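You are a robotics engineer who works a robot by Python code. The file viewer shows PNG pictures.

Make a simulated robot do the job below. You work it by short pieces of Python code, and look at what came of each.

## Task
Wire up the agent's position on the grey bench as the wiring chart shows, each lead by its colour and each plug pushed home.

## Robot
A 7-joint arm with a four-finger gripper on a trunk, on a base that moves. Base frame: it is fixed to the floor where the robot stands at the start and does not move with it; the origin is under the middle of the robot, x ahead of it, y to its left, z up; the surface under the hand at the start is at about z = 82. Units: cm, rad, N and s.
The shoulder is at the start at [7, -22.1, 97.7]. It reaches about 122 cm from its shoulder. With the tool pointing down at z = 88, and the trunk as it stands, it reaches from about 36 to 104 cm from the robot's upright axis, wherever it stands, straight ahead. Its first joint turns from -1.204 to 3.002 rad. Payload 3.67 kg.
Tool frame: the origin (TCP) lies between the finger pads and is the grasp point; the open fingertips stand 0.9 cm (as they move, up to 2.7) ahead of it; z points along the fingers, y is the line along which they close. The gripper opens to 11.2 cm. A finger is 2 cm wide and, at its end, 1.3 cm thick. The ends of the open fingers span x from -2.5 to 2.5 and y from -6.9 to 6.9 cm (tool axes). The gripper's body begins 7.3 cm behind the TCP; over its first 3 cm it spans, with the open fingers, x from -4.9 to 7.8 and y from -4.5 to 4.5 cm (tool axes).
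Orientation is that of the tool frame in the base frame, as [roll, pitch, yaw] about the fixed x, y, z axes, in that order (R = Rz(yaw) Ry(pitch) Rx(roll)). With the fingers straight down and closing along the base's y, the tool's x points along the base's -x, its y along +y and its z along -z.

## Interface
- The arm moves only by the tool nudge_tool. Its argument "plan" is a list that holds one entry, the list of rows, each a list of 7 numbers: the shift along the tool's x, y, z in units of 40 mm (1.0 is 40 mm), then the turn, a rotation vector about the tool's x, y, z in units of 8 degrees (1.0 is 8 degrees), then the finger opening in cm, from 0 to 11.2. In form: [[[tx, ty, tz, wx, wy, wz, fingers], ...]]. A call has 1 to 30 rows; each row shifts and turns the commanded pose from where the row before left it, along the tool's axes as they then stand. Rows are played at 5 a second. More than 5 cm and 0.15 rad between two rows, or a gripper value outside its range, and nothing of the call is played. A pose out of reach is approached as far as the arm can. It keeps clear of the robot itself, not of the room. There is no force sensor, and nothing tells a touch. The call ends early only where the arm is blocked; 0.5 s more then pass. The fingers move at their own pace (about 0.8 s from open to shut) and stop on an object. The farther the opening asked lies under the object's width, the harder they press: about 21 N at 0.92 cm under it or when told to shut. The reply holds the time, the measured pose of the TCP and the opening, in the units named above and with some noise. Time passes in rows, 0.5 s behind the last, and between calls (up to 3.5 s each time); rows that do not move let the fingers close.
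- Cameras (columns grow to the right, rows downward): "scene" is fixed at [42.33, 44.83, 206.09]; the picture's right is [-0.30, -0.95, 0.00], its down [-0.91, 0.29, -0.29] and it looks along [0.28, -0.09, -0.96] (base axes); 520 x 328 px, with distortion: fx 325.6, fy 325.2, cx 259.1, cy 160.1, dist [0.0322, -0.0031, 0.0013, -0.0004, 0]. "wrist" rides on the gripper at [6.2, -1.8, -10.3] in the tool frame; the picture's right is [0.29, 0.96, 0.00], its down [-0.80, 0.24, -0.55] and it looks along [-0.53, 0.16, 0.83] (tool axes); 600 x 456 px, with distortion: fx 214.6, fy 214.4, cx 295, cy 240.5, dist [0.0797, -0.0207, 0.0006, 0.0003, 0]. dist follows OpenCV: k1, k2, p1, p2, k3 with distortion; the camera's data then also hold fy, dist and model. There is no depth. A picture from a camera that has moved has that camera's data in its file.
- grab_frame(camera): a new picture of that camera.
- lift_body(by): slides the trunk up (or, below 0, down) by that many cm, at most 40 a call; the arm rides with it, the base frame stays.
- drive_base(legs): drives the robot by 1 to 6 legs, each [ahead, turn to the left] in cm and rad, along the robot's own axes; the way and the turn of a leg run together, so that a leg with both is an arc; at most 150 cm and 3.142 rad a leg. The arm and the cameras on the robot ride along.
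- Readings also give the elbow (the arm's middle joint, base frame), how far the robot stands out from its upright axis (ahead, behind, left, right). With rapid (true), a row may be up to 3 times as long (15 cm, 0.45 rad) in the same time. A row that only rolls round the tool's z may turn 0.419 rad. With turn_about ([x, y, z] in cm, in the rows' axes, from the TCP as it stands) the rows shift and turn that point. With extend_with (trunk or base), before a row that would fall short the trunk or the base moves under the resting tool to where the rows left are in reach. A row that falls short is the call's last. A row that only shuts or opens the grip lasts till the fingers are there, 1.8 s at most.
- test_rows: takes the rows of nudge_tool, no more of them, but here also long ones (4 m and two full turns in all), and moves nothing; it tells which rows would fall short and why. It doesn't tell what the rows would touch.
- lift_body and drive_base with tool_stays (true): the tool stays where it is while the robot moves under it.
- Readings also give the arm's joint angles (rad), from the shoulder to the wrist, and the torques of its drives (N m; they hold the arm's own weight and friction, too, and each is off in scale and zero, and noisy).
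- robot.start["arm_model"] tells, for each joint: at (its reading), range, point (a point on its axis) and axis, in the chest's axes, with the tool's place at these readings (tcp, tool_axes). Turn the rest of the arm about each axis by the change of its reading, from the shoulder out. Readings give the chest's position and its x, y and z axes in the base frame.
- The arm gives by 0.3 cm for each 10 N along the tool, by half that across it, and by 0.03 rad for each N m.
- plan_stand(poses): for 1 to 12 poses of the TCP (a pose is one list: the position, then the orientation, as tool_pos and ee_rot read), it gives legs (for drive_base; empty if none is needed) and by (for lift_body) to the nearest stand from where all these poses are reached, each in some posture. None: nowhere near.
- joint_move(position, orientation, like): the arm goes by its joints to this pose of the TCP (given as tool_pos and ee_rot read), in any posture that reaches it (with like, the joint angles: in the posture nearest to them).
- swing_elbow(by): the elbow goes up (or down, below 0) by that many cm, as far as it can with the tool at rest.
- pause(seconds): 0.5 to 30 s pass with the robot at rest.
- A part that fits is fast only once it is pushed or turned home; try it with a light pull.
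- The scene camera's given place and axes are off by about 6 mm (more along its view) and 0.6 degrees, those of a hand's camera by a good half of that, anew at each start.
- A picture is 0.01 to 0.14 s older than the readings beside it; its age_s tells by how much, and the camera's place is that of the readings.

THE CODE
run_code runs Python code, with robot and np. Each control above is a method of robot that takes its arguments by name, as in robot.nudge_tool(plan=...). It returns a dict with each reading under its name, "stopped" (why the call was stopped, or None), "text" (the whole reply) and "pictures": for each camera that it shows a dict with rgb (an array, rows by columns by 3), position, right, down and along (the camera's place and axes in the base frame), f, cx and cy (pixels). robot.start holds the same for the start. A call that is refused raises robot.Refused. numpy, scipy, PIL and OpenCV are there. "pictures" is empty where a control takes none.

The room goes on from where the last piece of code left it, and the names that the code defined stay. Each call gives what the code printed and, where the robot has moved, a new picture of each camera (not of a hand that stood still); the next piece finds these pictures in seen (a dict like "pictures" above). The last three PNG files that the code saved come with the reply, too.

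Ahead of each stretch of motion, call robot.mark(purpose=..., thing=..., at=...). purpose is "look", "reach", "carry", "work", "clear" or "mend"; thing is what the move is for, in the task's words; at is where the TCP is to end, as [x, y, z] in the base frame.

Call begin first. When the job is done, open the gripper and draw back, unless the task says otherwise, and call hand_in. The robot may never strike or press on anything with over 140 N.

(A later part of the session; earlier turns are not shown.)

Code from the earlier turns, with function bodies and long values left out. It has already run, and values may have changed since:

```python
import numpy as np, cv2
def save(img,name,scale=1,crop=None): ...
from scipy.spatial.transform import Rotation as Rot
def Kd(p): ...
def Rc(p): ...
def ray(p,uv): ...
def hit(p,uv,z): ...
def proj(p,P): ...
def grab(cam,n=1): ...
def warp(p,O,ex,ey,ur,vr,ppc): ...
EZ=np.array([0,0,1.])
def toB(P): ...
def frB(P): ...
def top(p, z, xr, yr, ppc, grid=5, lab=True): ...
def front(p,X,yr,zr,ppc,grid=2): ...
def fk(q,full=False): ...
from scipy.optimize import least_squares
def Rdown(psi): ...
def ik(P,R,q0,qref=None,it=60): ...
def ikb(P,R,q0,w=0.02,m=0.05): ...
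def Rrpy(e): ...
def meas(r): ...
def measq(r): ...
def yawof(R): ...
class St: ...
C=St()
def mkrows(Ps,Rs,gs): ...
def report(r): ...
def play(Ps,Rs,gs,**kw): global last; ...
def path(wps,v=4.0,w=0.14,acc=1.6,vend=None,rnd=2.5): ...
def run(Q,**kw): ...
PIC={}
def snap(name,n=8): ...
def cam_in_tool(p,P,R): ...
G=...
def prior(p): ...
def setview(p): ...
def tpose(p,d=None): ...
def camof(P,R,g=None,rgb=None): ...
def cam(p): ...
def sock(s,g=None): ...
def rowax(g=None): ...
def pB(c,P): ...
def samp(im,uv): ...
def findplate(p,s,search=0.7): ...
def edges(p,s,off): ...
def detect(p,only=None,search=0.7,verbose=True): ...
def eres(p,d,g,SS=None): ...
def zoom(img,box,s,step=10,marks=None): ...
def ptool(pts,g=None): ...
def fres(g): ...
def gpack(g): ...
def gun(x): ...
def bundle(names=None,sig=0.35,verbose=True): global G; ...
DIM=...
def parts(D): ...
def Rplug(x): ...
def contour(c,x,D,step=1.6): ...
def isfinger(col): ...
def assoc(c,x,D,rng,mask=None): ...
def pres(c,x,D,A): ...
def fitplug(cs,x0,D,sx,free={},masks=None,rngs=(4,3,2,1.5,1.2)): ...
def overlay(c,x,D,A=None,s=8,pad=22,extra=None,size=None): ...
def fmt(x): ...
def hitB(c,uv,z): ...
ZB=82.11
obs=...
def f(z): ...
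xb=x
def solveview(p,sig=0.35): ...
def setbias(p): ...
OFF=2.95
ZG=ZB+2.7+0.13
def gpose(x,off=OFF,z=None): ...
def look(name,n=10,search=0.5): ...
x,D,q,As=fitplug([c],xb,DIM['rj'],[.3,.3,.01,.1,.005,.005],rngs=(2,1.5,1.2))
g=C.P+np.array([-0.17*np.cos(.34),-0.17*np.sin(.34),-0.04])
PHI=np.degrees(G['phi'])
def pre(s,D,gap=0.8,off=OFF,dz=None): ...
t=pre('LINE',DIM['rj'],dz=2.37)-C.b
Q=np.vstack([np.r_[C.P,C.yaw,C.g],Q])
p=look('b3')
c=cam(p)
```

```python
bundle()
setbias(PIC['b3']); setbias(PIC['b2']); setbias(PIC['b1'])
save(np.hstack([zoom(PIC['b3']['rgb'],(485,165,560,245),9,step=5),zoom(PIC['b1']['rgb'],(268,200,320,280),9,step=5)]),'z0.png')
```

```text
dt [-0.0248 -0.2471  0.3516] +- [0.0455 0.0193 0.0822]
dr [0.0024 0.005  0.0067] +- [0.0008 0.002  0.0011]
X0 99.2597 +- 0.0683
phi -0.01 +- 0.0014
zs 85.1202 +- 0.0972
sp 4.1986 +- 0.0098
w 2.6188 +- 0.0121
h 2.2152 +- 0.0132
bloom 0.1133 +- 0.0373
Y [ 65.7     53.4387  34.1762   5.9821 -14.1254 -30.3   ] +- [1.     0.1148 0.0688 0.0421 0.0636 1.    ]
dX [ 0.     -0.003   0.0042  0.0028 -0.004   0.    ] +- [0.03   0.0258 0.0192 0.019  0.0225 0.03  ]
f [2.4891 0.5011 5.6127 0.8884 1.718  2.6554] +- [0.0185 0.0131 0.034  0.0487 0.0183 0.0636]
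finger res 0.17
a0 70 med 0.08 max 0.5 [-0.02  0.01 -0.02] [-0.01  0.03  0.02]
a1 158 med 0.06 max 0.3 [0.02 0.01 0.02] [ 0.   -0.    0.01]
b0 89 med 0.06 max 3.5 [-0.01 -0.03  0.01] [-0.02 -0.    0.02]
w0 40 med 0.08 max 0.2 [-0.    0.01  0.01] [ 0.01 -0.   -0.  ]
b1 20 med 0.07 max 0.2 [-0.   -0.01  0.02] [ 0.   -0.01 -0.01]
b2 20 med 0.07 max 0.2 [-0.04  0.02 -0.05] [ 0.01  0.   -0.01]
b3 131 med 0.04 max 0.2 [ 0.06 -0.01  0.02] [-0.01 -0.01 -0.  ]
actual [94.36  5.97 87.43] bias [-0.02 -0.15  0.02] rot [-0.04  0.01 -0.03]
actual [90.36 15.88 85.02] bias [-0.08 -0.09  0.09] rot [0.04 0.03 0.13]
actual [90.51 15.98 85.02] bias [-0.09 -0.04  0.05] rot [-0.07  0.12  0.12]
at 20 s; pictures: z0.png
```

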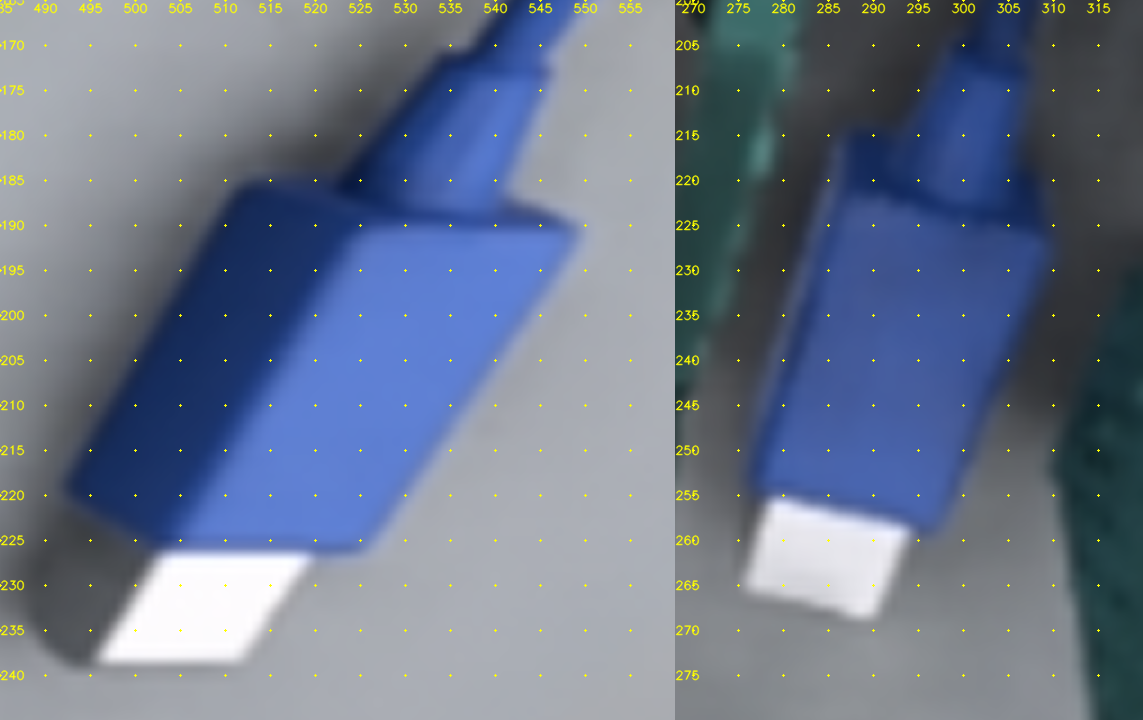

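```python
obs['b3']=[('b',0,-1,1,(524.5,189.8)),('b',0,1,1,(549.8,189.8)),('b',1,-1,1,(504,226.3)),('b',1,1,1,(525.7,226.3)),('b',0,-1,-1,(511.6,184.3)),('b',1,-1,-1,(491.7,219.3)),('n',1,-1,1,(495.6,238.7)),('n',1,1,1,(512,238.7)),('n',1,-1,-1,(487.5,232.5))]
obs['b1']=[('b',0,-1,1,(285.8,221.3)),('b',0,1,1,(310,226)),('b',1,-1,1,(276.6,255)),('b',1,1,1,(297.2,259.5)),('b',0,-1,-1,(286.3,213.8)),('n',1,-1,1,(275.6,265.5)),('n',1,1,1,(290,268.9))]
cs={k:cam(PIC[k]) for k in obs}
def cpts(o,L,W,H,l,w,h): return np.array([[(sx-1)*L,sy*W/2,sz*H/2] if p=='b' else [l,sy*w/2,sz*h/2] for p,sx,sy,sz,_ in o])
for use in (['b3'],['b3','b1','b0'],list(obs)):
    z0=[2.6,1.45,1.2,1.15,1.17,0.8]
    for k in use:
        o=obs[k]; a=hitB(cs[k],np.mean([o[2][4],o[3][4]],0),83.3); b=hitB(cs[k],np.mean([o[0][4],o[1][4]],0),83.3); z0+=[a[0],a[1],np.arctan2(*(a-b)[1::-1])]
    def f(z):
        e=[]
        for i,k in enumerate(use):
            o=obs[k]; x=np.r_[z[6+3*i:8+3*i],82.12+z[2]/2,z[8+3*i],0,0]
            e+=list((pB(cs[k],cpts(o,*z[:6])@Rplug(x).T+x[:3])-np.array([q[4] for q in o])).ravel())
        return np.array(e)
    s=least_squares(f,z0); print(use,s.x.round(3),s.fun.std().round(2))
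```

```text
['b3'] [ 2.676  1.467  1.08   1.163  1.146  0.811 91.699 21.195  0.287] 0.38
['b3', 'b1', 'b0'] [ 2.691  1.494  1.06   1.127  1.126  0.774 91.718 21.217  0.283 93.127
 16.828  0.356 93.169 16.862  0.35 ] 0.4
['b0', 'w0', 'a1', 'b3', 'b1'] [  2.71    1.526   1.043   1.124   1.157   0.759  93.187  16.871   0.35
  75.412 -25.883   1.164  67.84   20.451   2.276  91.728  21.239   0.284
  93.145  16.839   0.355] 0.4
at 20 s; pictures: none, as the robot has not moved
```

```python
def cpts2(o,L,W,H,l,w,h,tw,thh,nz): return np.array([[(sx-1)*L,sy*(W+tw*(.5-sx))/2,sz*(H+thh*(.5-sx))/2] if p=='b' else [l,sy*w/2,nz+sz*h/2] for p,sx,sy,sz,_ in o])
for use in (['b3','b1','b0'],list(obs)):
  for mode in ([1,0,0,0],[1,1,0,0],[0,0,1,0],[0,0,0,1],[1,1,1,1]):
    z0=[2.6,1.45,1.2,1.15,1.17,0.8,0,0,0]
    for k in use:
        o=obs[k]; a=hitB(cs[k],np.mean([o[2][4],o[3][4]],0),83.3); b=hitB(cs[k],np.mean([o[0][4],o[1][4]],0),83.3); z0+=[a[0],a[1],np.arctan2(*(a-b)[1::-1]),0]
    def f(z):
        e=list(z[6:9]*np.where(mode[:3],.1,1000))+list(z[12::4]*(1 if mode[3] else 1e4))
        for i,k in enumerate(use):
            o=obs[k]; x=np.r_[z[9+4*i:11+4*i],82.12+z[2]/2+max(0,z[12+4*i])*z[0],z[11+4*i],z[12+4*i],0]
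            e+=list((pB(cs[k],cpts2(o,*z[:9])@Rplug(x).T+x[:3])-np.array([q[4] for q in o])).ravel())
        return np.array(e)
    s=least_squares(f,z0); print(len(use),mode,s.x[:9].round(2),np.degrees(s.x[12::4]).round(1),s.fun.std().round(2))
```

```text
3 [1, 0, 0, 0] [ 2.69  1.49  1.06  1.13  1.13  0.78  0.04 -0.   -0.  ] [ 0. -0.  0.] 0.37
3 [1, 1, 0, 0] [ 2.67  1.49  1.07  1.13  1.12  0.8   0.06 -0.17 -0.  ] [ 0. -0.  0.] 0.3
3 [0, 0, 1, 0] [ 2.71  1.5   1.04  1.16  1.11  0.84  0.   -0.   -0.1 ] [ 0.  0. -0.] 0.33
3 [0, 0, 0, 1] [ 2.67  1.49  1.06  1.11  1.13  0.77  0.   -0.   -0.  ] [1.3 0.7 1. ] 0.36
3 [1, 1, 1, 1] [ 2.67  1.49  1.06  1.14  1.11  0.84  0.05 -0.13 -0.07] [1.1 0.3 0.4] 0.26
5 [1, 0, 0, 0] [ 2.71  1.52  1.04  1.12  1.16  0.76  0.02 -0.   -0.  ] [ 0.  0.  0.  0. -0.] 0.38
5 [1, 1, 0, 0] [ 2.69  1.52  1.06  1.13  1.15  0.78  0.03 -0.14 -0.  ] [-0.  0.  0.  0. -0.] 0.35
5 [0, 0, 1, 0] [ 2.72  1.53  1.03  1.15  1.15  0.82  0.   -0.   -0.09] [ 0.  0.  0.  0. -0.] 0.35
5 [0, 0, 0, 1] [ 2.68  1.52  1.05  1.1   1.15  0.76  0.   -0.   -0.  ] [0.9 1.7 8.6 1.3 0.6] 0.36
5 [1, 1, 1, 1] [ 2.68  1.52  1.05  1.12  1.14  0.83  0.03 -0.1  -0.07] [0.4 1.3 6.2 1.2 0.3] 0.31
at 20 s; pictures: none, as the robot has not moved
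```

```python
ZB=82.12; DIM['rj'].update(H=1.06,w=1.15,l=1.12)
def hittool(uv,z):
    c=camof(np.zeros(3),np.eye(3)); return toB(hit(c,uv,z))
print('nose front +y corner',hittool((290.3,270.6),2.37-.4),' body front +y corner',hittool((297.8,261),2.37-.53),' body rear +y',hittool((309.8,227.6),2.37-.53))
def held(p,ih):   # ih: shoulder in tool frame (x,y,z), yaw, pitch -> plug pose in bench frame
    P,R=tpose(p); Rp=R@np.diag([-1,1,-1.])@Rplug(np.r_[0,0,0,ih[3],ih[4],0]); e=Rot.from_matrix(Rp).as_euler('xyz')
    return np.r_[P+R@np.array(ih[:3]),e[2],-e[1],e[0]]
def holeline(s,D):
    S=sock(s); ex,ey=rowax()
    if D['kind']=='box': return np.array([S+a*(D['w']+.13)/2*ey+b*(D['h']+.12)/2*EZ for a,b in((1,1),(1,-1),(-1,-1),(-1,1),(1,1))])
    return np.array([S+(D['w']+.1)/2*(np.cos(a)*ey+np.sin(a)*EZ) for a in np.linspace(0,2*np.pi,17)])
def plateline(s):
    S=sock(s); ex,ey=rowax(); return np.array([S+a*1.3*ey+b*1.1*EZ for a,b in((1,1),(1,-1),(-1,-1),(-1,1),(1,1))])
def rel(x,s,D):
    ex,ey=rowax(); tip=x[:3]+Rplug(x)[:,0]*D['l']; d=tip-sock(s); return np.array([d@ex,d@ey,d[2]])
ih=[-2.98,0,2.37,0,0]; p=PIC['b3']; x=held(p,ih); print(fmt(x),'tip-socket',rel(x,'LINE',DIM['rj']).round(2))
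save(np.hstack([overlay(cam(PIC['b2']),held(PIC['b2'],ih),DIM['rj'],s=8,size=36),overlay(cam(p),x,DIM['rj'],s=8,size=36,extra=[holeline('LINE',DIM['rj']),plateline('LINE')])]),'o0.png')
```

```text
nose front +y corner [-4.00451583  0.51048576  1.97      ]  body front +y corner [-2.89410523  0.74628493  1.84      ]  body rear +y [-0.10096233  0.69519018  1.84      ]
X 97.34 Y 5.93 Z 85.06 yaw -0.6 pitch -0.0 roll -0.0 tip-socket [-0.69 -0.07 -0.06]
at 20 s; pictures: o0.png
```

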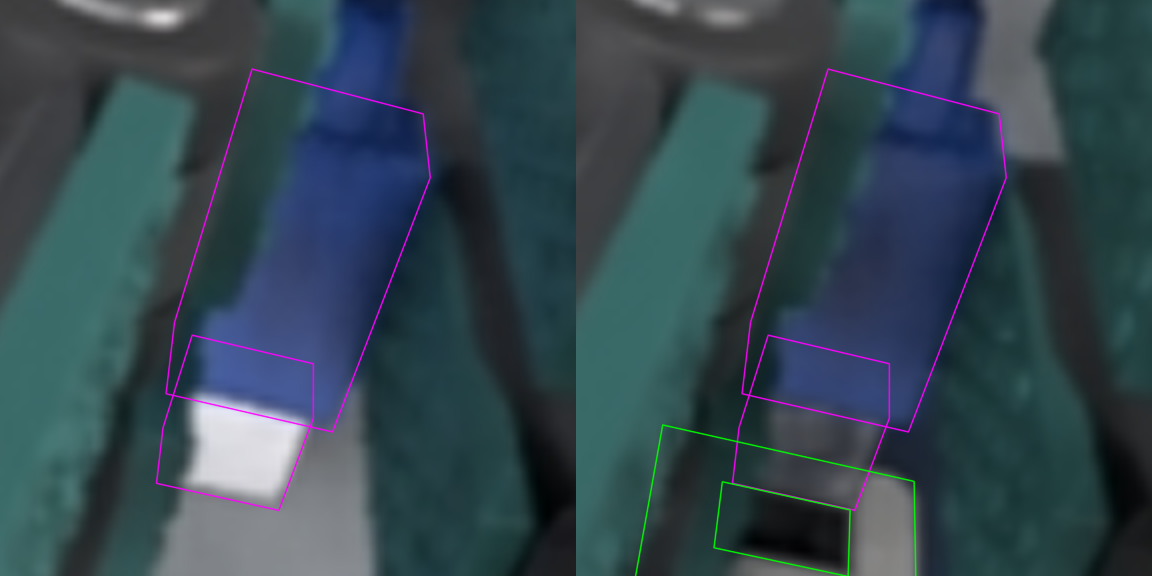

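```python
ex,ey=rowax()
ih=[-2.89,-0.02,2.37,0,0]; e=rel(held(PIC['b3'],ih),'LINE',DIM['rj']); print(e)
P0=C.P-e[1]*ey-e[2]*EZ
robot.mark(purpose='work',thing='blue lead, push plug into phone LINE',at=[float(v) for v in frB(P0+ex*(1.12-e[0]))])
r=run([(*(P0+ex*s),PHI,C.g) for s in (0.25,0.55,0.8,1.05,1.3)])
p=look('b4'); x=held(p,ih); print(fmt(x),'tip-socket',rel(x,'LINE',DIM['rj']).round(2))
save(overlay(cam(p),x,DIM['rj'],s=8,size=36,extra=[holeline('LINE',DIM['rj']),plateline('LINE')]),'o0.png')
```

```text
[-0.78304586 -0.08759026 -0.06363424]
t 21.3 stop None | cmd [95.68  6.19 87.47] yaw -0.6 | meas-cmd [-0.22 -0.    0.21] fk-cmd [-0.14 -0.21  0.15] rot(deg) [-0.2   0.12 -0.09] g 1.61
    q [2.428, 0.246, -0.096, 1.689, -0.188, -0.724, -0.089] tau [39.97, -8.94, 1.63, -17.21, 0.29, 0.36, 0.2] chest z 107.72
A(0.10,-0.00;20) B(0.10,-0.00;20) C(0.10,-0.00;20) D(0.10,-0.00;20) HEADSET(-0.00,-0.00;11) phoDC(0.05,0.05;20) PC(0.05,0.05;20)
actual [95.51  6.06 87.61] bias [-0.17 -0.13  0.14] rot [-0.08  0.14 -0.12]
X 98.39 Y 6.00 Z 85.23 yaw -0.7 pitch -0.1 roll -0.1 tip-socket [0.36 0.01 0.11]
at 21 s; pictures: scene, wrist, o0.png
```

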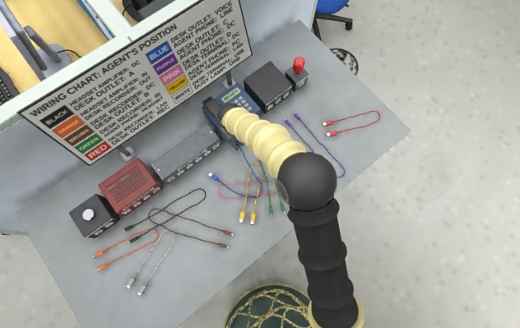

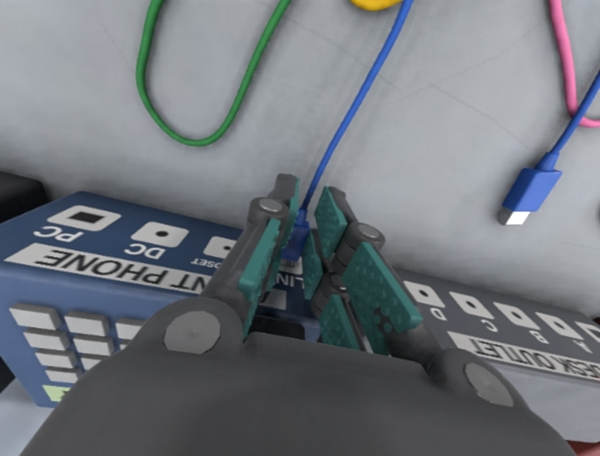

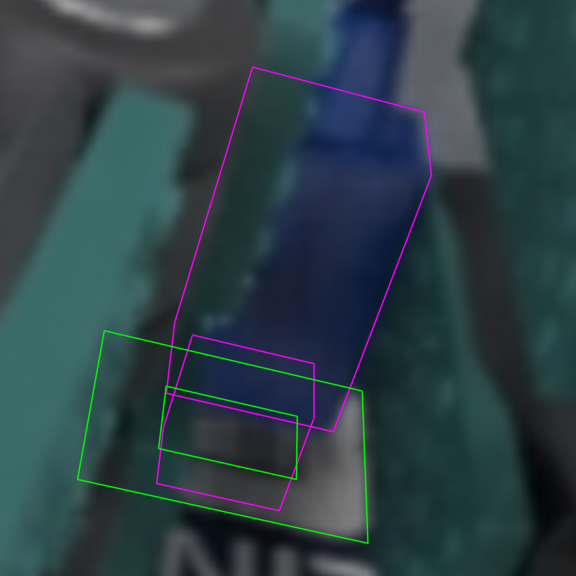

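```python
def gam(a,g=0.6): return (255*(a/255.)**g).astype(np.uint8)
save(np.hstack([zoom(gam(PIC['b3']['rgb']),(255,195,325,295),9),zoom(gam(PIC['b4']['rgb']),(255,195,325,295),9)]),'z0.png')
```

```text
at 21 s; pictures: z0.png
```

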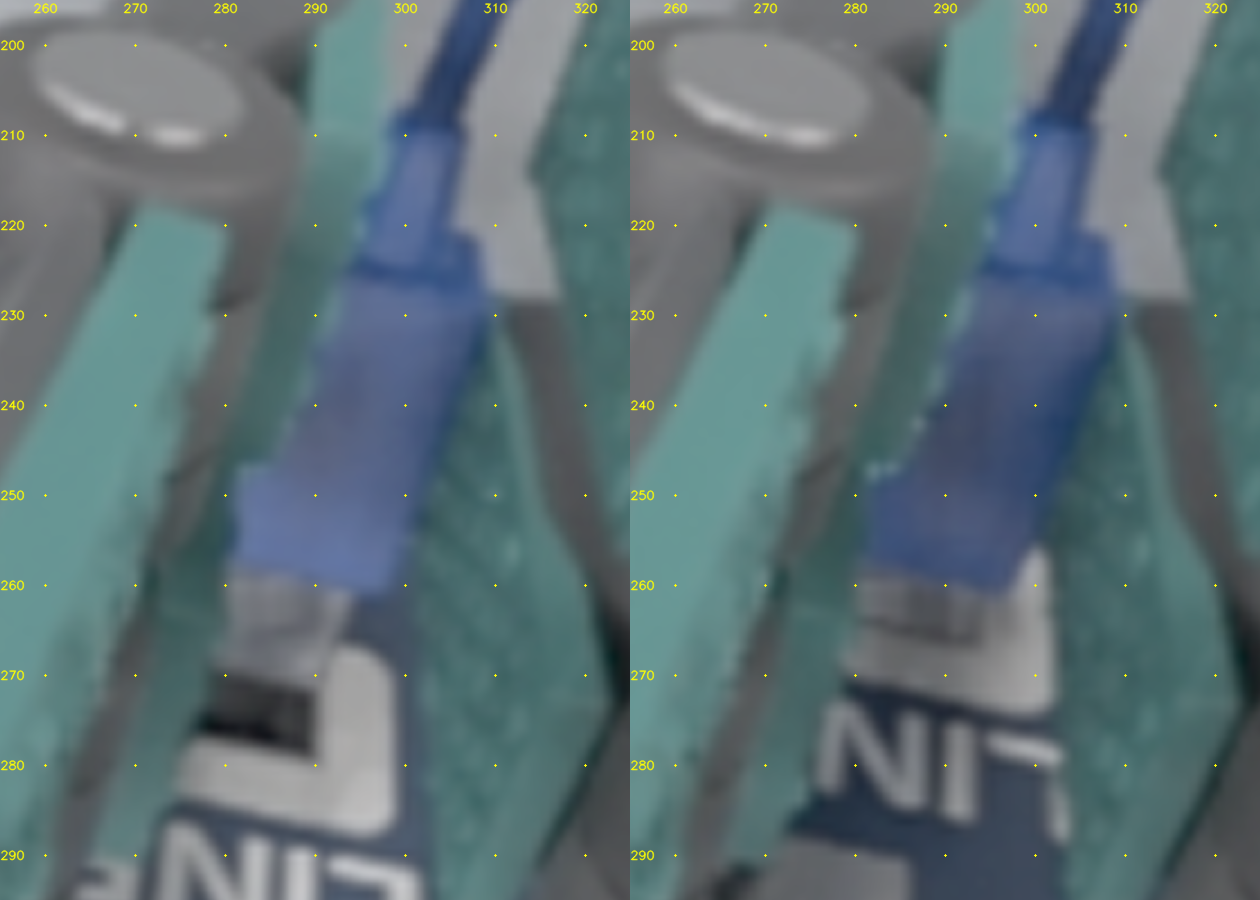

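```python
P0=C.P.copy()
r=run([(*(P0+ex*s),PHI,C.g) for s in (0.3,0.6,0.85,1.05)])
p=look('b5'); x=held(p,ih); print(fmt(x),'tip-socket',rel(x,'LINE',DIM['rj']).round(2))
save(np.hstack([zoom(gam(PIC['b4']['rgb']),(255,205,325,285),7),zoom(gam(PIC['b5']['rgb']),(255,205,325,285),7)]),'z0.png')
```

```text
t 22.1 stop None | cmd [96.73  6.18 87.47] yaw -0.6 | meas-cmd [-0.57 -0.07  0.1 ] fk-cmd [-0.61 -0.06  0.25] rot(deg) [-0.2   0.46 -0.15] g 1.61
    q [2.414, 0.243, -0.091, 1.665, -0.185, -0.742, -0.089] tau [40.75, -10.15, 2.03, -23.79, 0.74, 4.1, 0.02] chest z 107.79
A(0.15,-0.05;20) B(0.10,-0.05;20) C(0.10,-0.05;20) D(0.10,-0.05;20) HEADSET(-0.00,-0.05;12) phoDC(0.05,-0.05;20) PC(-0.00,-0.00;20)
actual [96.15  6.06 87.63] bias [-0.59 -0.12  0.16] rot [-0.14  0.5  -0.17]
X 99.02 Y 6.00 Z 85.23 yaw -0.8 pitch -0.5 roll -0.1 tip-socket [0.98 0.01 0.1 ]
at 22 s; pictures: scene, wrist, z0.png
```

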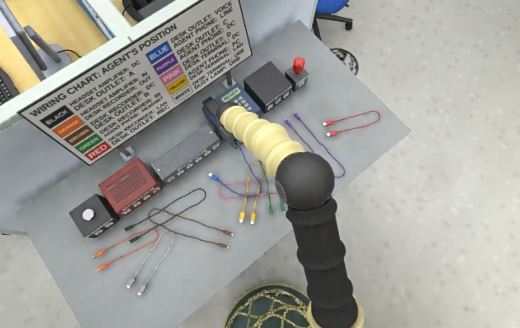

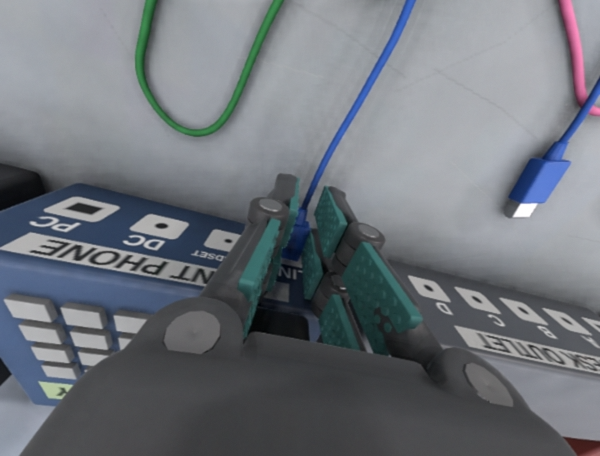

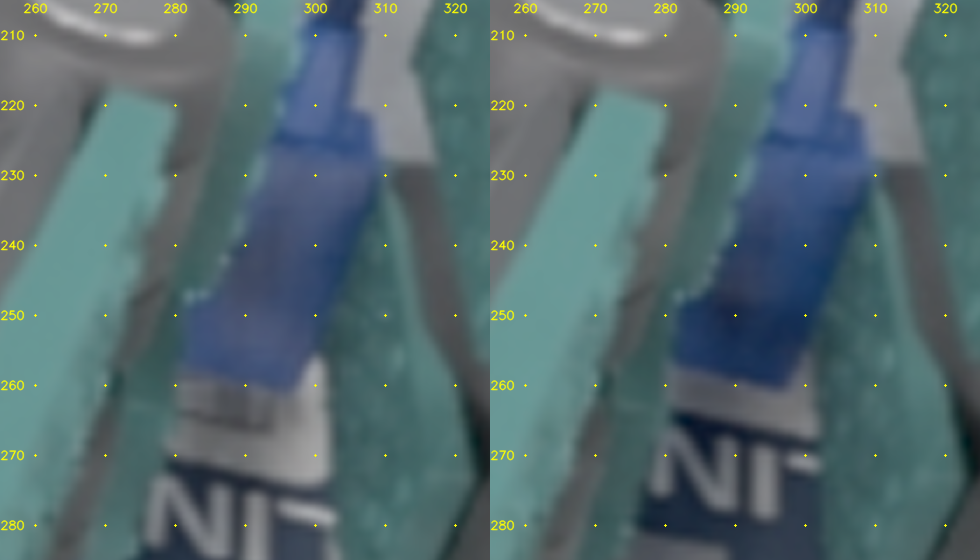

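```python
P0=C.P.copy()
r=run([(*(P0-ex*s),PHI,C.g) for s in (0.45,0.8)])
p=look('b6'); x=held(p,ih); print(fmt(x),'tip-socket',rel(x,'LINE',DIM['rj']).round(2))
save(np.hstack([zoom(gam(PIC['b5']['rgb']),(265,235,315,285),10),zoom(gam(PIC['b6']['rgb']),(265,235,315,285),10)]),'z0.png')
```

```text
t 23.1 stop None | cmd [95.93  6.19 87.47] yaw -0.6 | meas-cmd [ 0.19 -0.07  0.05] fk-cmd [ 0.23 -0.    0.25] rot(deg) [-0.32 -0.23 -0.21] g 1.61
    q [2.424, 0.244, -0.094, 1.681, -0.187, -0.719, -0.089] tau [38.55, -7.49, 0.34, -12.89, 0.17, -1.48, 0.03] chest z 107.83
A(0.15,-0.05;20) B(0.15,-0.05;20) C(0.10,-0.05;20) D(0.10,-0.00;20) HEADSET(0.05,-0.00;12) phoDC(0.10,0.05;20) PC(0.10,0.05;20)
actual [96.1   6.07 87.57] bias [ 0.17 -0.12  0.11] rot [-0.22 -0.32 -0.17]
X 99.01 Y 6.00 Z 85.22 yaw -0.8 pitch 0.3 roll -0.2 tip-socket [0.97 0.01 0.11]
at 23 s; pictures: scene, wrist, z0.png
```

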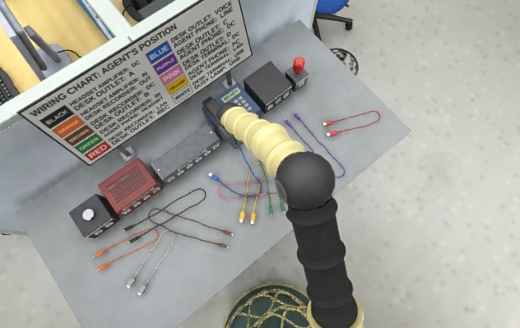

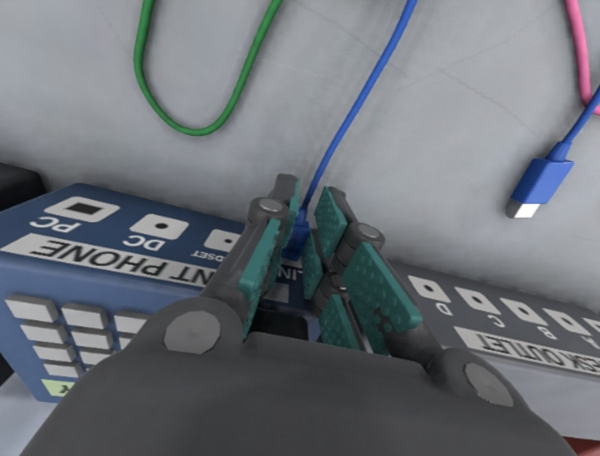

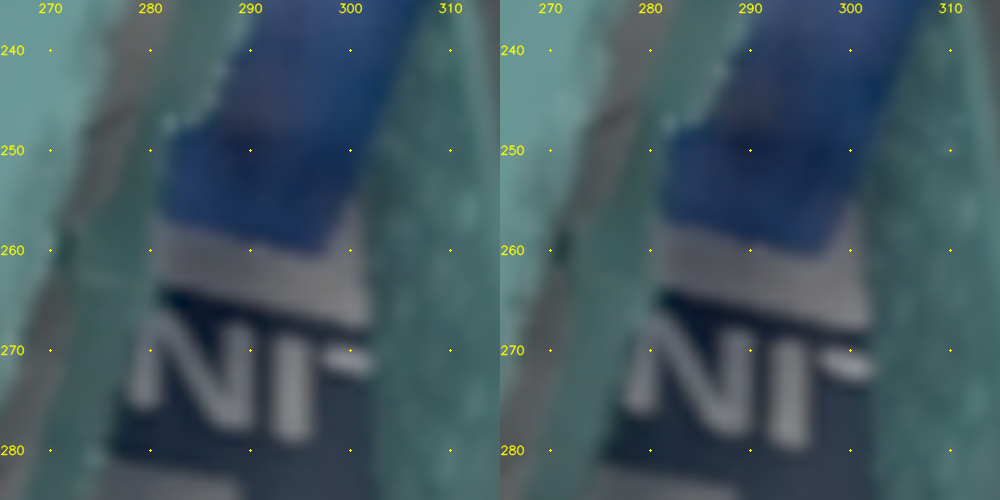

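```python
P0=C.P.copy()
r=run([(*(P0-ex*s),PHI,C.g) for s in (0.22,)])
p=look('b7'); x=held(p,ih); print(fmt(x),'tip-socket',rel(x,'LINE',DIM['rj']).round(2))
save(np.hstack([zoom(gam(PIC['b6']['rgb']),(265,235,315,285),8),zoom(gam(PIC['b7']['rgb']),(265,235,315,285),8)]),'z0.png')
```

```text
t 23.7 stop None | cmd [95.71  6.19 87.47] yaw -0.6 | meas-cmd [ 0.34 -0.11  0.04] fk-cmd [0.3  0.01 0.21] rot(deg) [-0.21 -0.74 -0.15] g 1.61
    q [2.428, 0.246, -0.094, 1.689, -0.187, -0.709, -0.091] tau [36.52, -7.33, -1.26, -9.29, 0.3, -2.86, 0.08] chest z 107.84
A(-0.10,0.10;20) B(-0.05,0.05;20) C(-0.05,0.10;20) D(-0.05,0.10;20) HEADSET(0.05,0.10;12) phoDC(0.10,0.10;20) PC(0.10,0.10;20)
actual [95.98  6.06 87.54] bias [ 0.27 -0.13  0.08] rot [-0.1  -0.72 -0.08]
X 98.90 Y 6.00 Z 85.21 yaw -0.7 pitch 0.7 roll -0.1 tip-socket [0.87 0.01 0.1 ]
at 24 s; pictures: scene, wrist, z0.png
```

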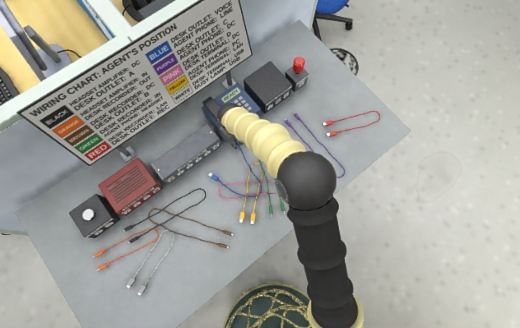

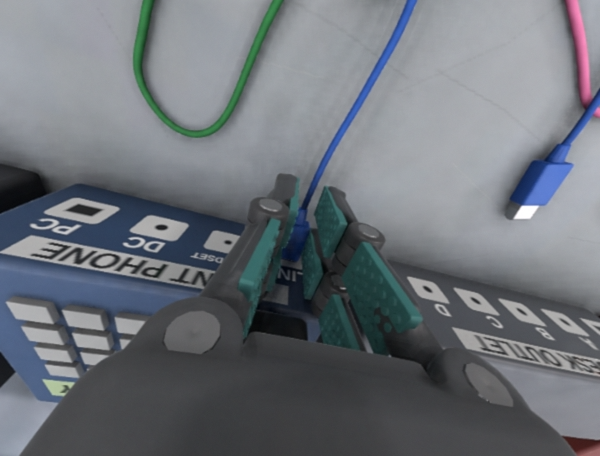

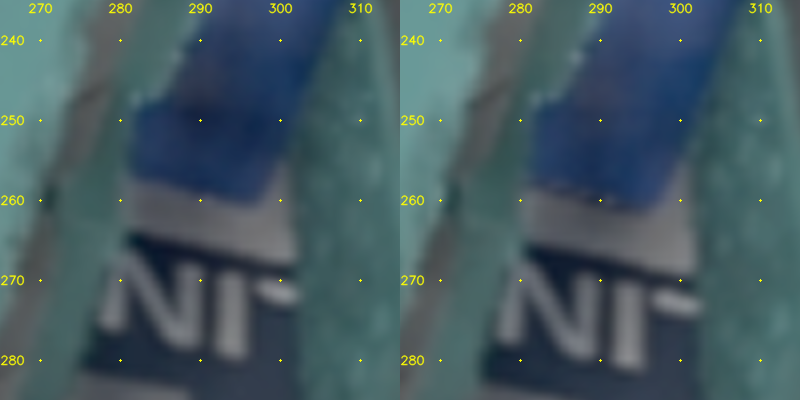

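```python
c=cam(PIC['b7'])
x,D,q,As=fitplug([c],[91.72,21.22,ZB+.53,0.283,0,0],DIM['rj'],[.3,.3,.01,.1,.005,.005],rngs=(3,2,1.5,1.2)); print(fmt(x),q); xb=x
save(overlay(c,x,D,As[0],pad=10),'o0.png')
```

```text
X 91.76 Y 21.23 Z 82.65 yaw 15.7 pitch -0.2 roll 0.2 (103, 0.18)
at 24 s; pictures: o0.png
```

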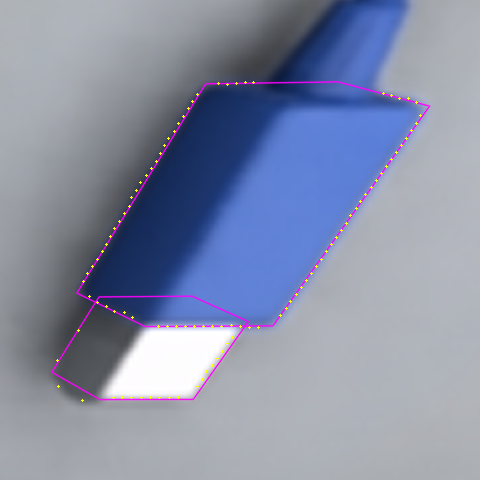

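```python
B0=np.array([-0.08,-0.09,0.05]); ZG=ZB+2.7+0.15
robot.mark(purpose='clear',thing='blue lead, first plug',at=[float(v) for v in frB([95.5,6.1,90])])
Pn=np.array([96.15,6.17,87.5])
r=run([(*(Pn+ex*0.3),PHI,C.g),(*(Pn+ex*0.3),PHI,C.g),(*Pn,PHI,C.g),(*Pn,PHI,3.0)])
p=look('b8')
g=gpose(xb)-B0; a=np.degrees(xb[3])
robot.mark(purpose='reach',thing='blue lead, second plug',at=[float(v) for v in frB(g)])
r=run(path([(95.4,6.17,90.5,PHI),(g[0],g[1],89.5,a),(*g,a)],v=3.5,acc=1.2,vend=0.5,rnd=[1.8,2.5]))
p=look('c1'); c=cam(p)
x,D,q,As=fitplug([c],xb,DIM['rj'],[.3,.3,.01,.1,.005,.005],rngs=(2,1.5,1.2)); print(fmt(x),q)
save(np.hstack([overlay(c,x,D,As[0],pad=14),cv2.resize(zoom(gam(PIC['b8']['rgb']),(255,205,335,285),6),(480,480))]),'o0.png')
```

```text
t 25.1 stop None | cmd [96.15  6.17 87.5 ] yaw -0.6 | meas-cmd [ 0.   -0.16  0.01] fk-cmd [ 0.01 -0.08  0.15] rot(deg) [0.09 0.17 0.14] g 2.99
    q [2.419, 0.248, -0.091, 1.672, -0.187, -0.735, -0.096] tau [40.25, -7.59, -1.39, -14.3, 0.13, -0.61, 0.17] chest z 107.84
A(0.15,-0.10;20) B(0.15,-0.10;20) C(0.10,-0.10;20) D(0.10,-0.05;20) phoDC(-0.05,-0.05;20) PC(-0.05,-0.05;20)
actual [96.17  6.02 87.54] bias [ 0.02 -0.15  0.04] rot [0.12 0.25 0.18]
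t 27.2 stop None | cmd [89.   20.52 84.92] yaw 15.7 | meas-cmd [-0.14 -0.    0.17] fk-cmd [-0.17 -0.02  0.17] rot(deg) [ 0.07  0.32 -0.02] g 3.04
    q [2.47, 0.127, 0.045, 1.923, -0.241, -0.567, -0.122] tau [33.63, -0.44, -0.93, -12.21, -0.08, -0.1, 0.27] chest z 107.83
VOICE(0.05,-0.00;20)
actual [88.88 20.48 85.11] bias [-0.12 -0.04  0.19] rot [-0.02  0.36 -0.  ]
X 91.65 Y 21.35 Z 82.65 yaw 16.7 pitch -0.3 roll 0.2 (66, 0.27)
at 27 s; pictures: scene, wrist, o0.png
```

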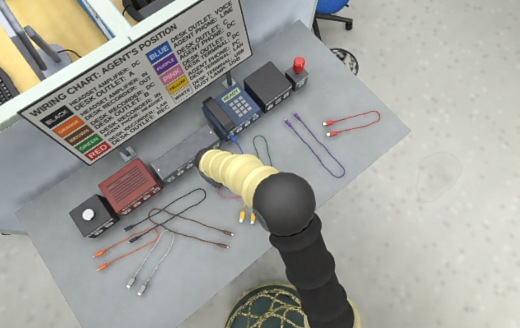

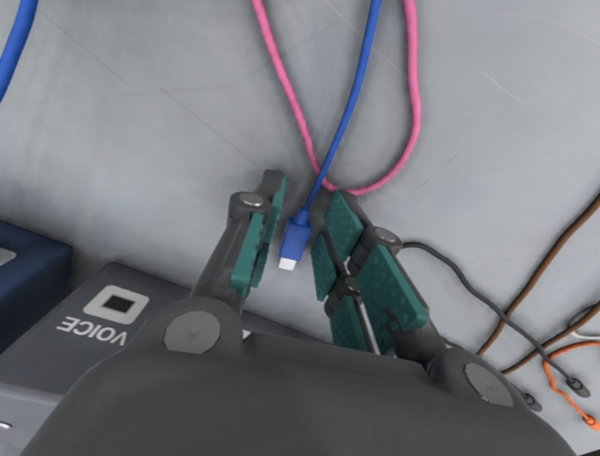

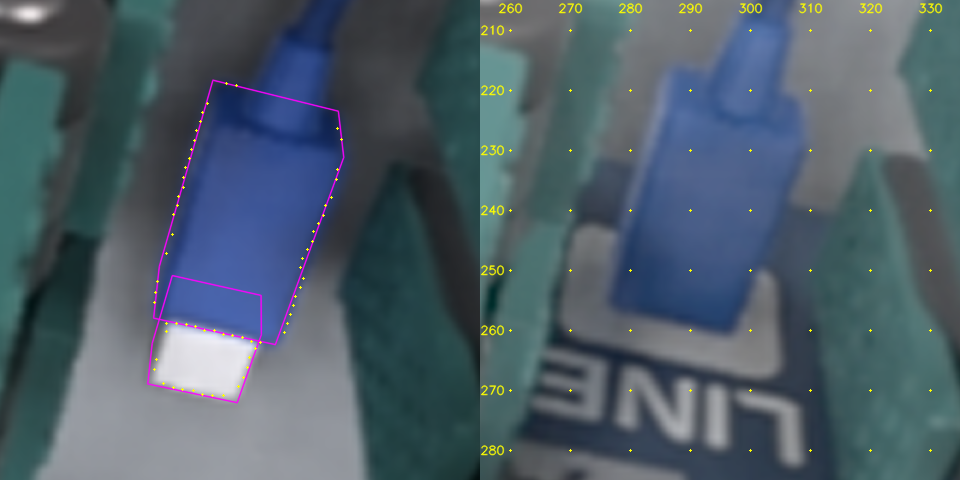

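```python
r=run([(*(C.P+[0,0,0.05]),C.yaw,0.4)])
p=look('c2')
save(zoom(gam(p['rgb'],.75),(255,170,345,290),7),'z0.png')
```

```text
t 27.8 stop None | cmd [89.   20.52 84.97] yaw 15.7 | meas-cmd [-0.05  0.16  0.02] fk-cmd [-0.16  0.08  0.06] rot(deg) [ 0.04  0.19 -0.02] g 1.61
    q [2.471, 0.124, 0.045, 1.925, -0.239, -0.564, -0.12] tau [36.3, -2.8, -2.19, -11.53, -0.28, -0.66, 0.24] chest z 107.8
VOICE(0.05,-0.05;20)
actual [88.95 20.59 85.08] bias [-0.05  0.07  0.11] rot [-0.09  0.2  -0.02]
at 28 s; pictures: scene, wrist, z0.png
```

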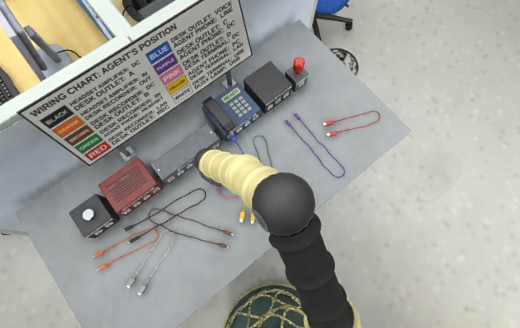

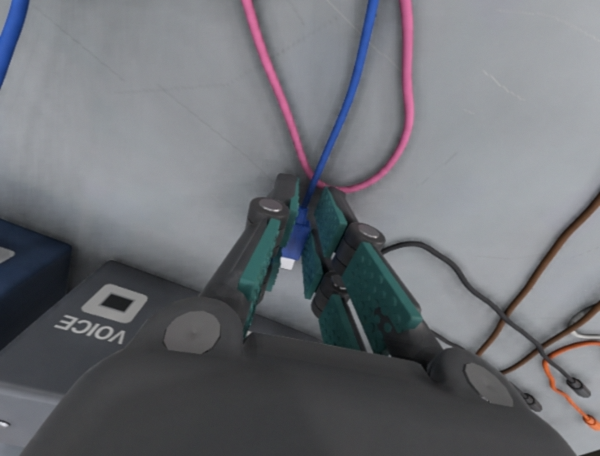

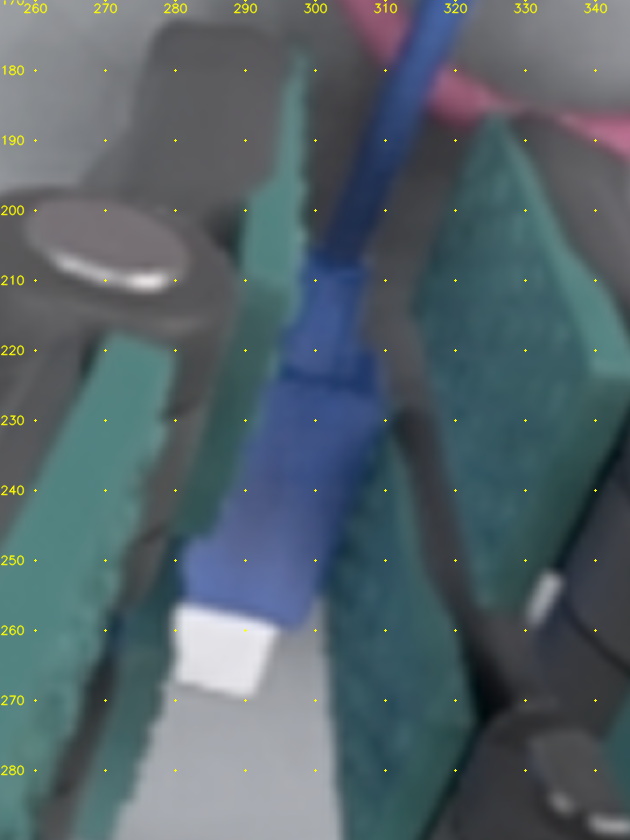

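```python
dz=2.43+0.05; D=DIM['rj']
a=hittool((298,259.8),dz-.53); b=hittool((290.8,269.5),dz-.4); print(a,b)
ih=[(a[0]+b[0]+1.12)/2,-0.02,dz,0,0]; print(ih)
def carry(s,D,ih,wps,gap=0.7,v=3.5,rnd=None,thing='',acc=1.2):
    t=pre(s,D,gap=gap,off=-ih[0],dz=ih[2])-B0-ey*ih[1]
    robot.mark(purpose='carry',thing=thing,at=[float(v) for v in frB(t)])
    W=list(wps)+[(t[0]-1.5,t[1],t[2]+0.2,PHI),(*t,PHI)]
    return run(path(W,v=v,acc=acc,vend=0.5,rnd=rnd or [2.5]*len(wps)+[1.5]))
def check(name,s,D,ih):
    p=look(name); x=held(p,ih); e=rel(x,s,D); print('tip-socket',e.round(2),'yaw %.1f'%np.degrees(x[3]))
    c=cam(p); c['rgb']=gam(c['rgb'],.7)
    save(overlay(c,x,D,s=8,size=36,extra=[holeline(s,D),plateline(s)]),'o0.png'); return e
B0=np.array([-0.05,-0.10,0.06])
r=carry('VOICE',D,ih,[(C.P[0],C.P[1],87.9,C.yaw)],thing='blue lead, second plug to outlet VOICE')
e=check('c3','VOICE',D,ih)
```

```text
[-2.87138116  0.75530432  1.95      ] [-3.98572775  0.54109332  2.08      ]
[np.float64(-2.8685544573349864), -0.02, 2.48, 0, 0]
t 29.6 stop None | cmd [94.59 13.35 87.54] yaw -0.6 | meas-cmd [ 0.11 -0.23 -0.11] fk-cmd [-0.1  -0.05 -0.17] rot(deg) [-0.09  0.06  0.08] g 1.61
    q [2.442, 0.164, -0.045, 1.758, -0.155, -0.679, -0.019] tau [40.54, -5.41, -2.65, -13.62, -0.01, -0.9, 0.21] chest z 107.7
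rec4(0.05,-0.00;13) REC(0.10,-0.00;20) A(0.10,-0.00;20) B(0.10,-0.00;20) HEADSET(0.05,-0.00;20) phoDC(0.05,-0.05;15)
actual [94.63 13.1  87.45] bias [ 0.04 -0.25 -0.09] rot [-0.11  0.05  0.11]
tip-socket [-0.61 -0.15 -0.16] yaw -0.5
at 30 s; pictures: scene, wrist, o0.png
```

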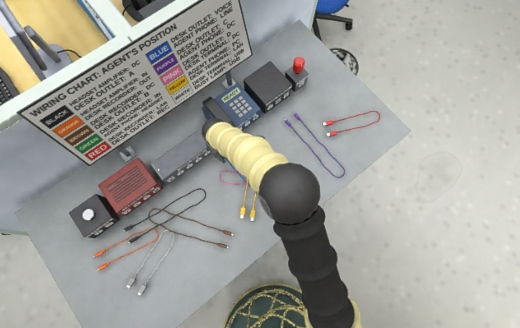

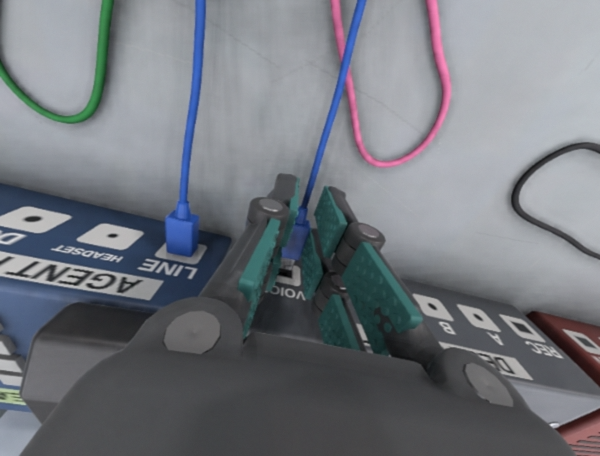

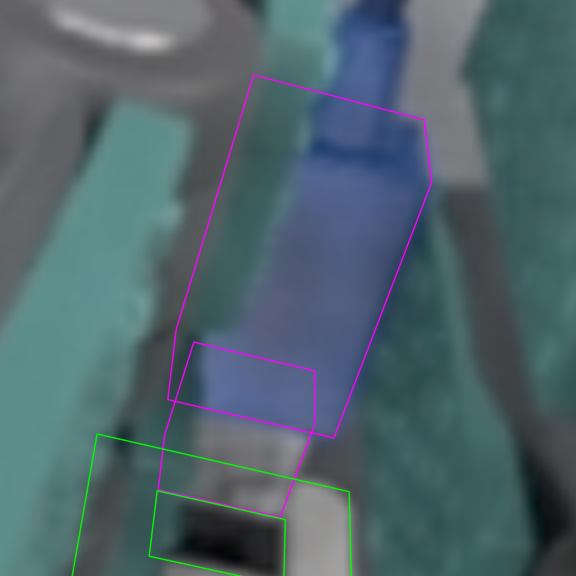

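```python
def push(name,s,D,ih,e,over=0.45,thing='',depth=None):
    P0=C.P-e[1]*ey-e[2]*EZ; T=-e[0]+(D['l']-0.1+over if depth is None else depth)
    robot.mark(purpose='work',thing=thing,at=[float(v) for v in frB(P0+ex*(T-over))])
    s1=max(-e[0]-0.1,0.1); n=int(np.ceil((T-s1)/0.33))
    ss=[s1*0.4,s1]+list(s1+(T-s1)*(np.arange(n)+1)/n)
    r=run([(*(P0+ex*q),C.yaw,C.g) for q in ss])
    e=check(name,s,D,ih); print('push force ~%.1f N'%((r['joint torques'][5]+0.7)/0.245)); return e
e=push('c4','VOICE',D,ih,e,thing='blue lead, push plug into outlet VOICE')
```

```text
t 31.3 stop None | cmd [96.67 13.48 87.7 ] yaw -0.6 | meas-cmd [-0.36 -0.1   0.01] fk-cmd [-0.43 -0.04  0.08] rot(deg) [-0.31  0.69 -0.2 ] g 1.61
    q [2.417, 0.155, -0.038, 1.702, -0.148, -0.723, -0.016] tau [43.19, -6.05, 3.29, -21.01, 0.72, 2.28, 0.06] chest z 107.86
REC(0.25,-0.05;20) A(0.20,-0.05;20) B(0.20,-0.05;20) LINE(0.15,0.05;10) HEADSET(0.15,0.05;20) phoDC(0.15,-0.00;13)
actual [96.3  13.27 87.67] bias [-0.37 -0.21 -0.02] rot [-0.25  0.7  -0.2 ]
tip-socket [1.03 0.01 0.02] yaw -0.8
push force ~12.2 N
at 32 s; pictures: scene, wrist, o0.png
```

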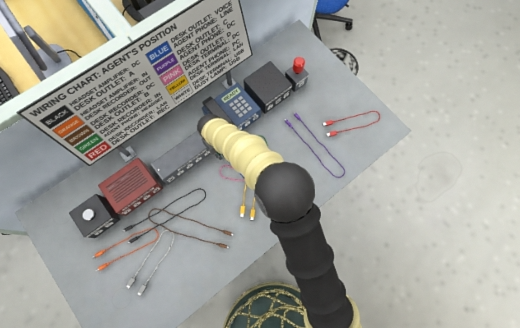

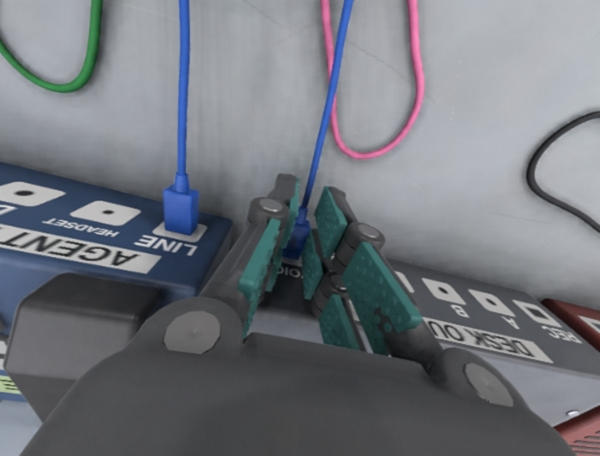

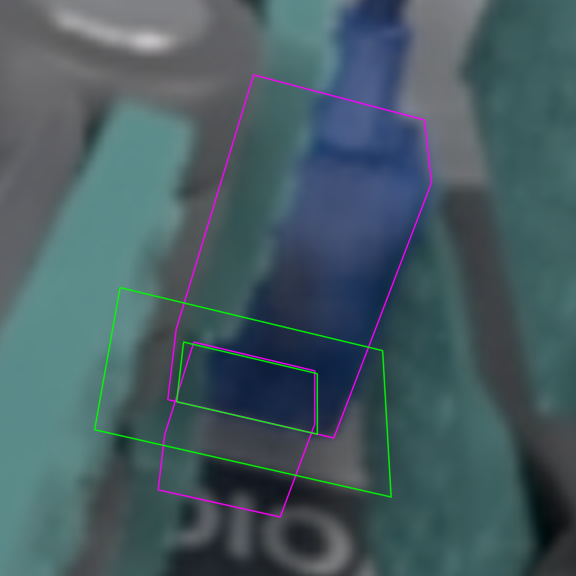

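```python
def release(name,s,D,extra=0.0,open_to=3.0,thing=''):
    p=PIC[list(PIC)[-1]]; P,R=tpose(p)
    lag=max(0,(C.P+B0-P)@ex); rows=[]
    robot.mark(purpose='clear',thing=thing,at=[float(v) for v in frB(P+[0,0,3])])
    if extra: rows+=[(*(C.P+ex*extra),C.yaw,C.g)]*3
    Pn=C.P-ex*lag
    rows+=[(*Pn,C.yaw,C.g),(*Pn,C.yaw,open_to)]
    run(rows); p=look(name); return seated(p,s,D)
def seated(p,s,D,show=True):
    c=cam(p); S=sock(s); x0=np.r_[S-ex*0.1,G['phi'],0,0]
    x,_,q,As=fitplug([c],x0,dict(D,l=0.01),[.3,.05,.01,.02,.005,.005],rngs=(2,1.5,1.2)); print('seated',s,'gap %.2f'%((S-x[:3])@ex),'dy %.2f'%((x[:3]-S)@ey),q)
    c['rgb']=gam(c['rgb'],.7); o=overlay(c,x0,dict(D,l=0.01),As[0],s=7,size=32,extra=[plateline(s)])
    if show: save(o,'o0.png')
    return o
o=release('c5','VOICE',D,extra=0.25,thing='blue lead, second plug')
save(np.hstack([o,seated(PIC['c5'],'LINE',D,False),seated(PIC['b8'],'LINE',D,False)]),'o0.png')
S1=grab('scene',8); save(top(S1,82.5,(54,104),(-52,80),11),'t0.png')
```

```text
t 33.1 stop None | cmd [96.35 13.48 87.7 ] yaw -0.6 | meas-cmd [-0.14 -0.06  0.03] fk-cmd [-0.11 -0.08 -0.03] rot(deg) [0.09 0.11 0.02] g 3.0
    q [2.423, 0.162, -0.037, 1.71, -0.148, -0.71, -0.019] tau [40.93, -3.44, -2.37, -14.93, 0.16, -0.71, 0.07] chest z 107.66
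rec4(0.10,-0.15;10) REC(0.15,-0.05;20) A(0.10,-0.05;20) B(0.10,-0.05;20) LINE(-0.00,0.05;9) HEADSET(-0.00,-0.00;20) phoDC(0.05,-0.00;12)
actual [96.26 13.37 87.74] bias [-0.09 -0.11  0.04] rot [ 0.12  0.08 -0.03]
seated VOICE gap 0.02 dy -0.02 (55, 0.2)
seated LINE gap 0.03 dy -0.01 (67, 0.25)
seated LINE gap 0.03 dy -0.04 (54, 0.23)
at 33 s; pictures: scene, wrist, o0.png, t0.png
```

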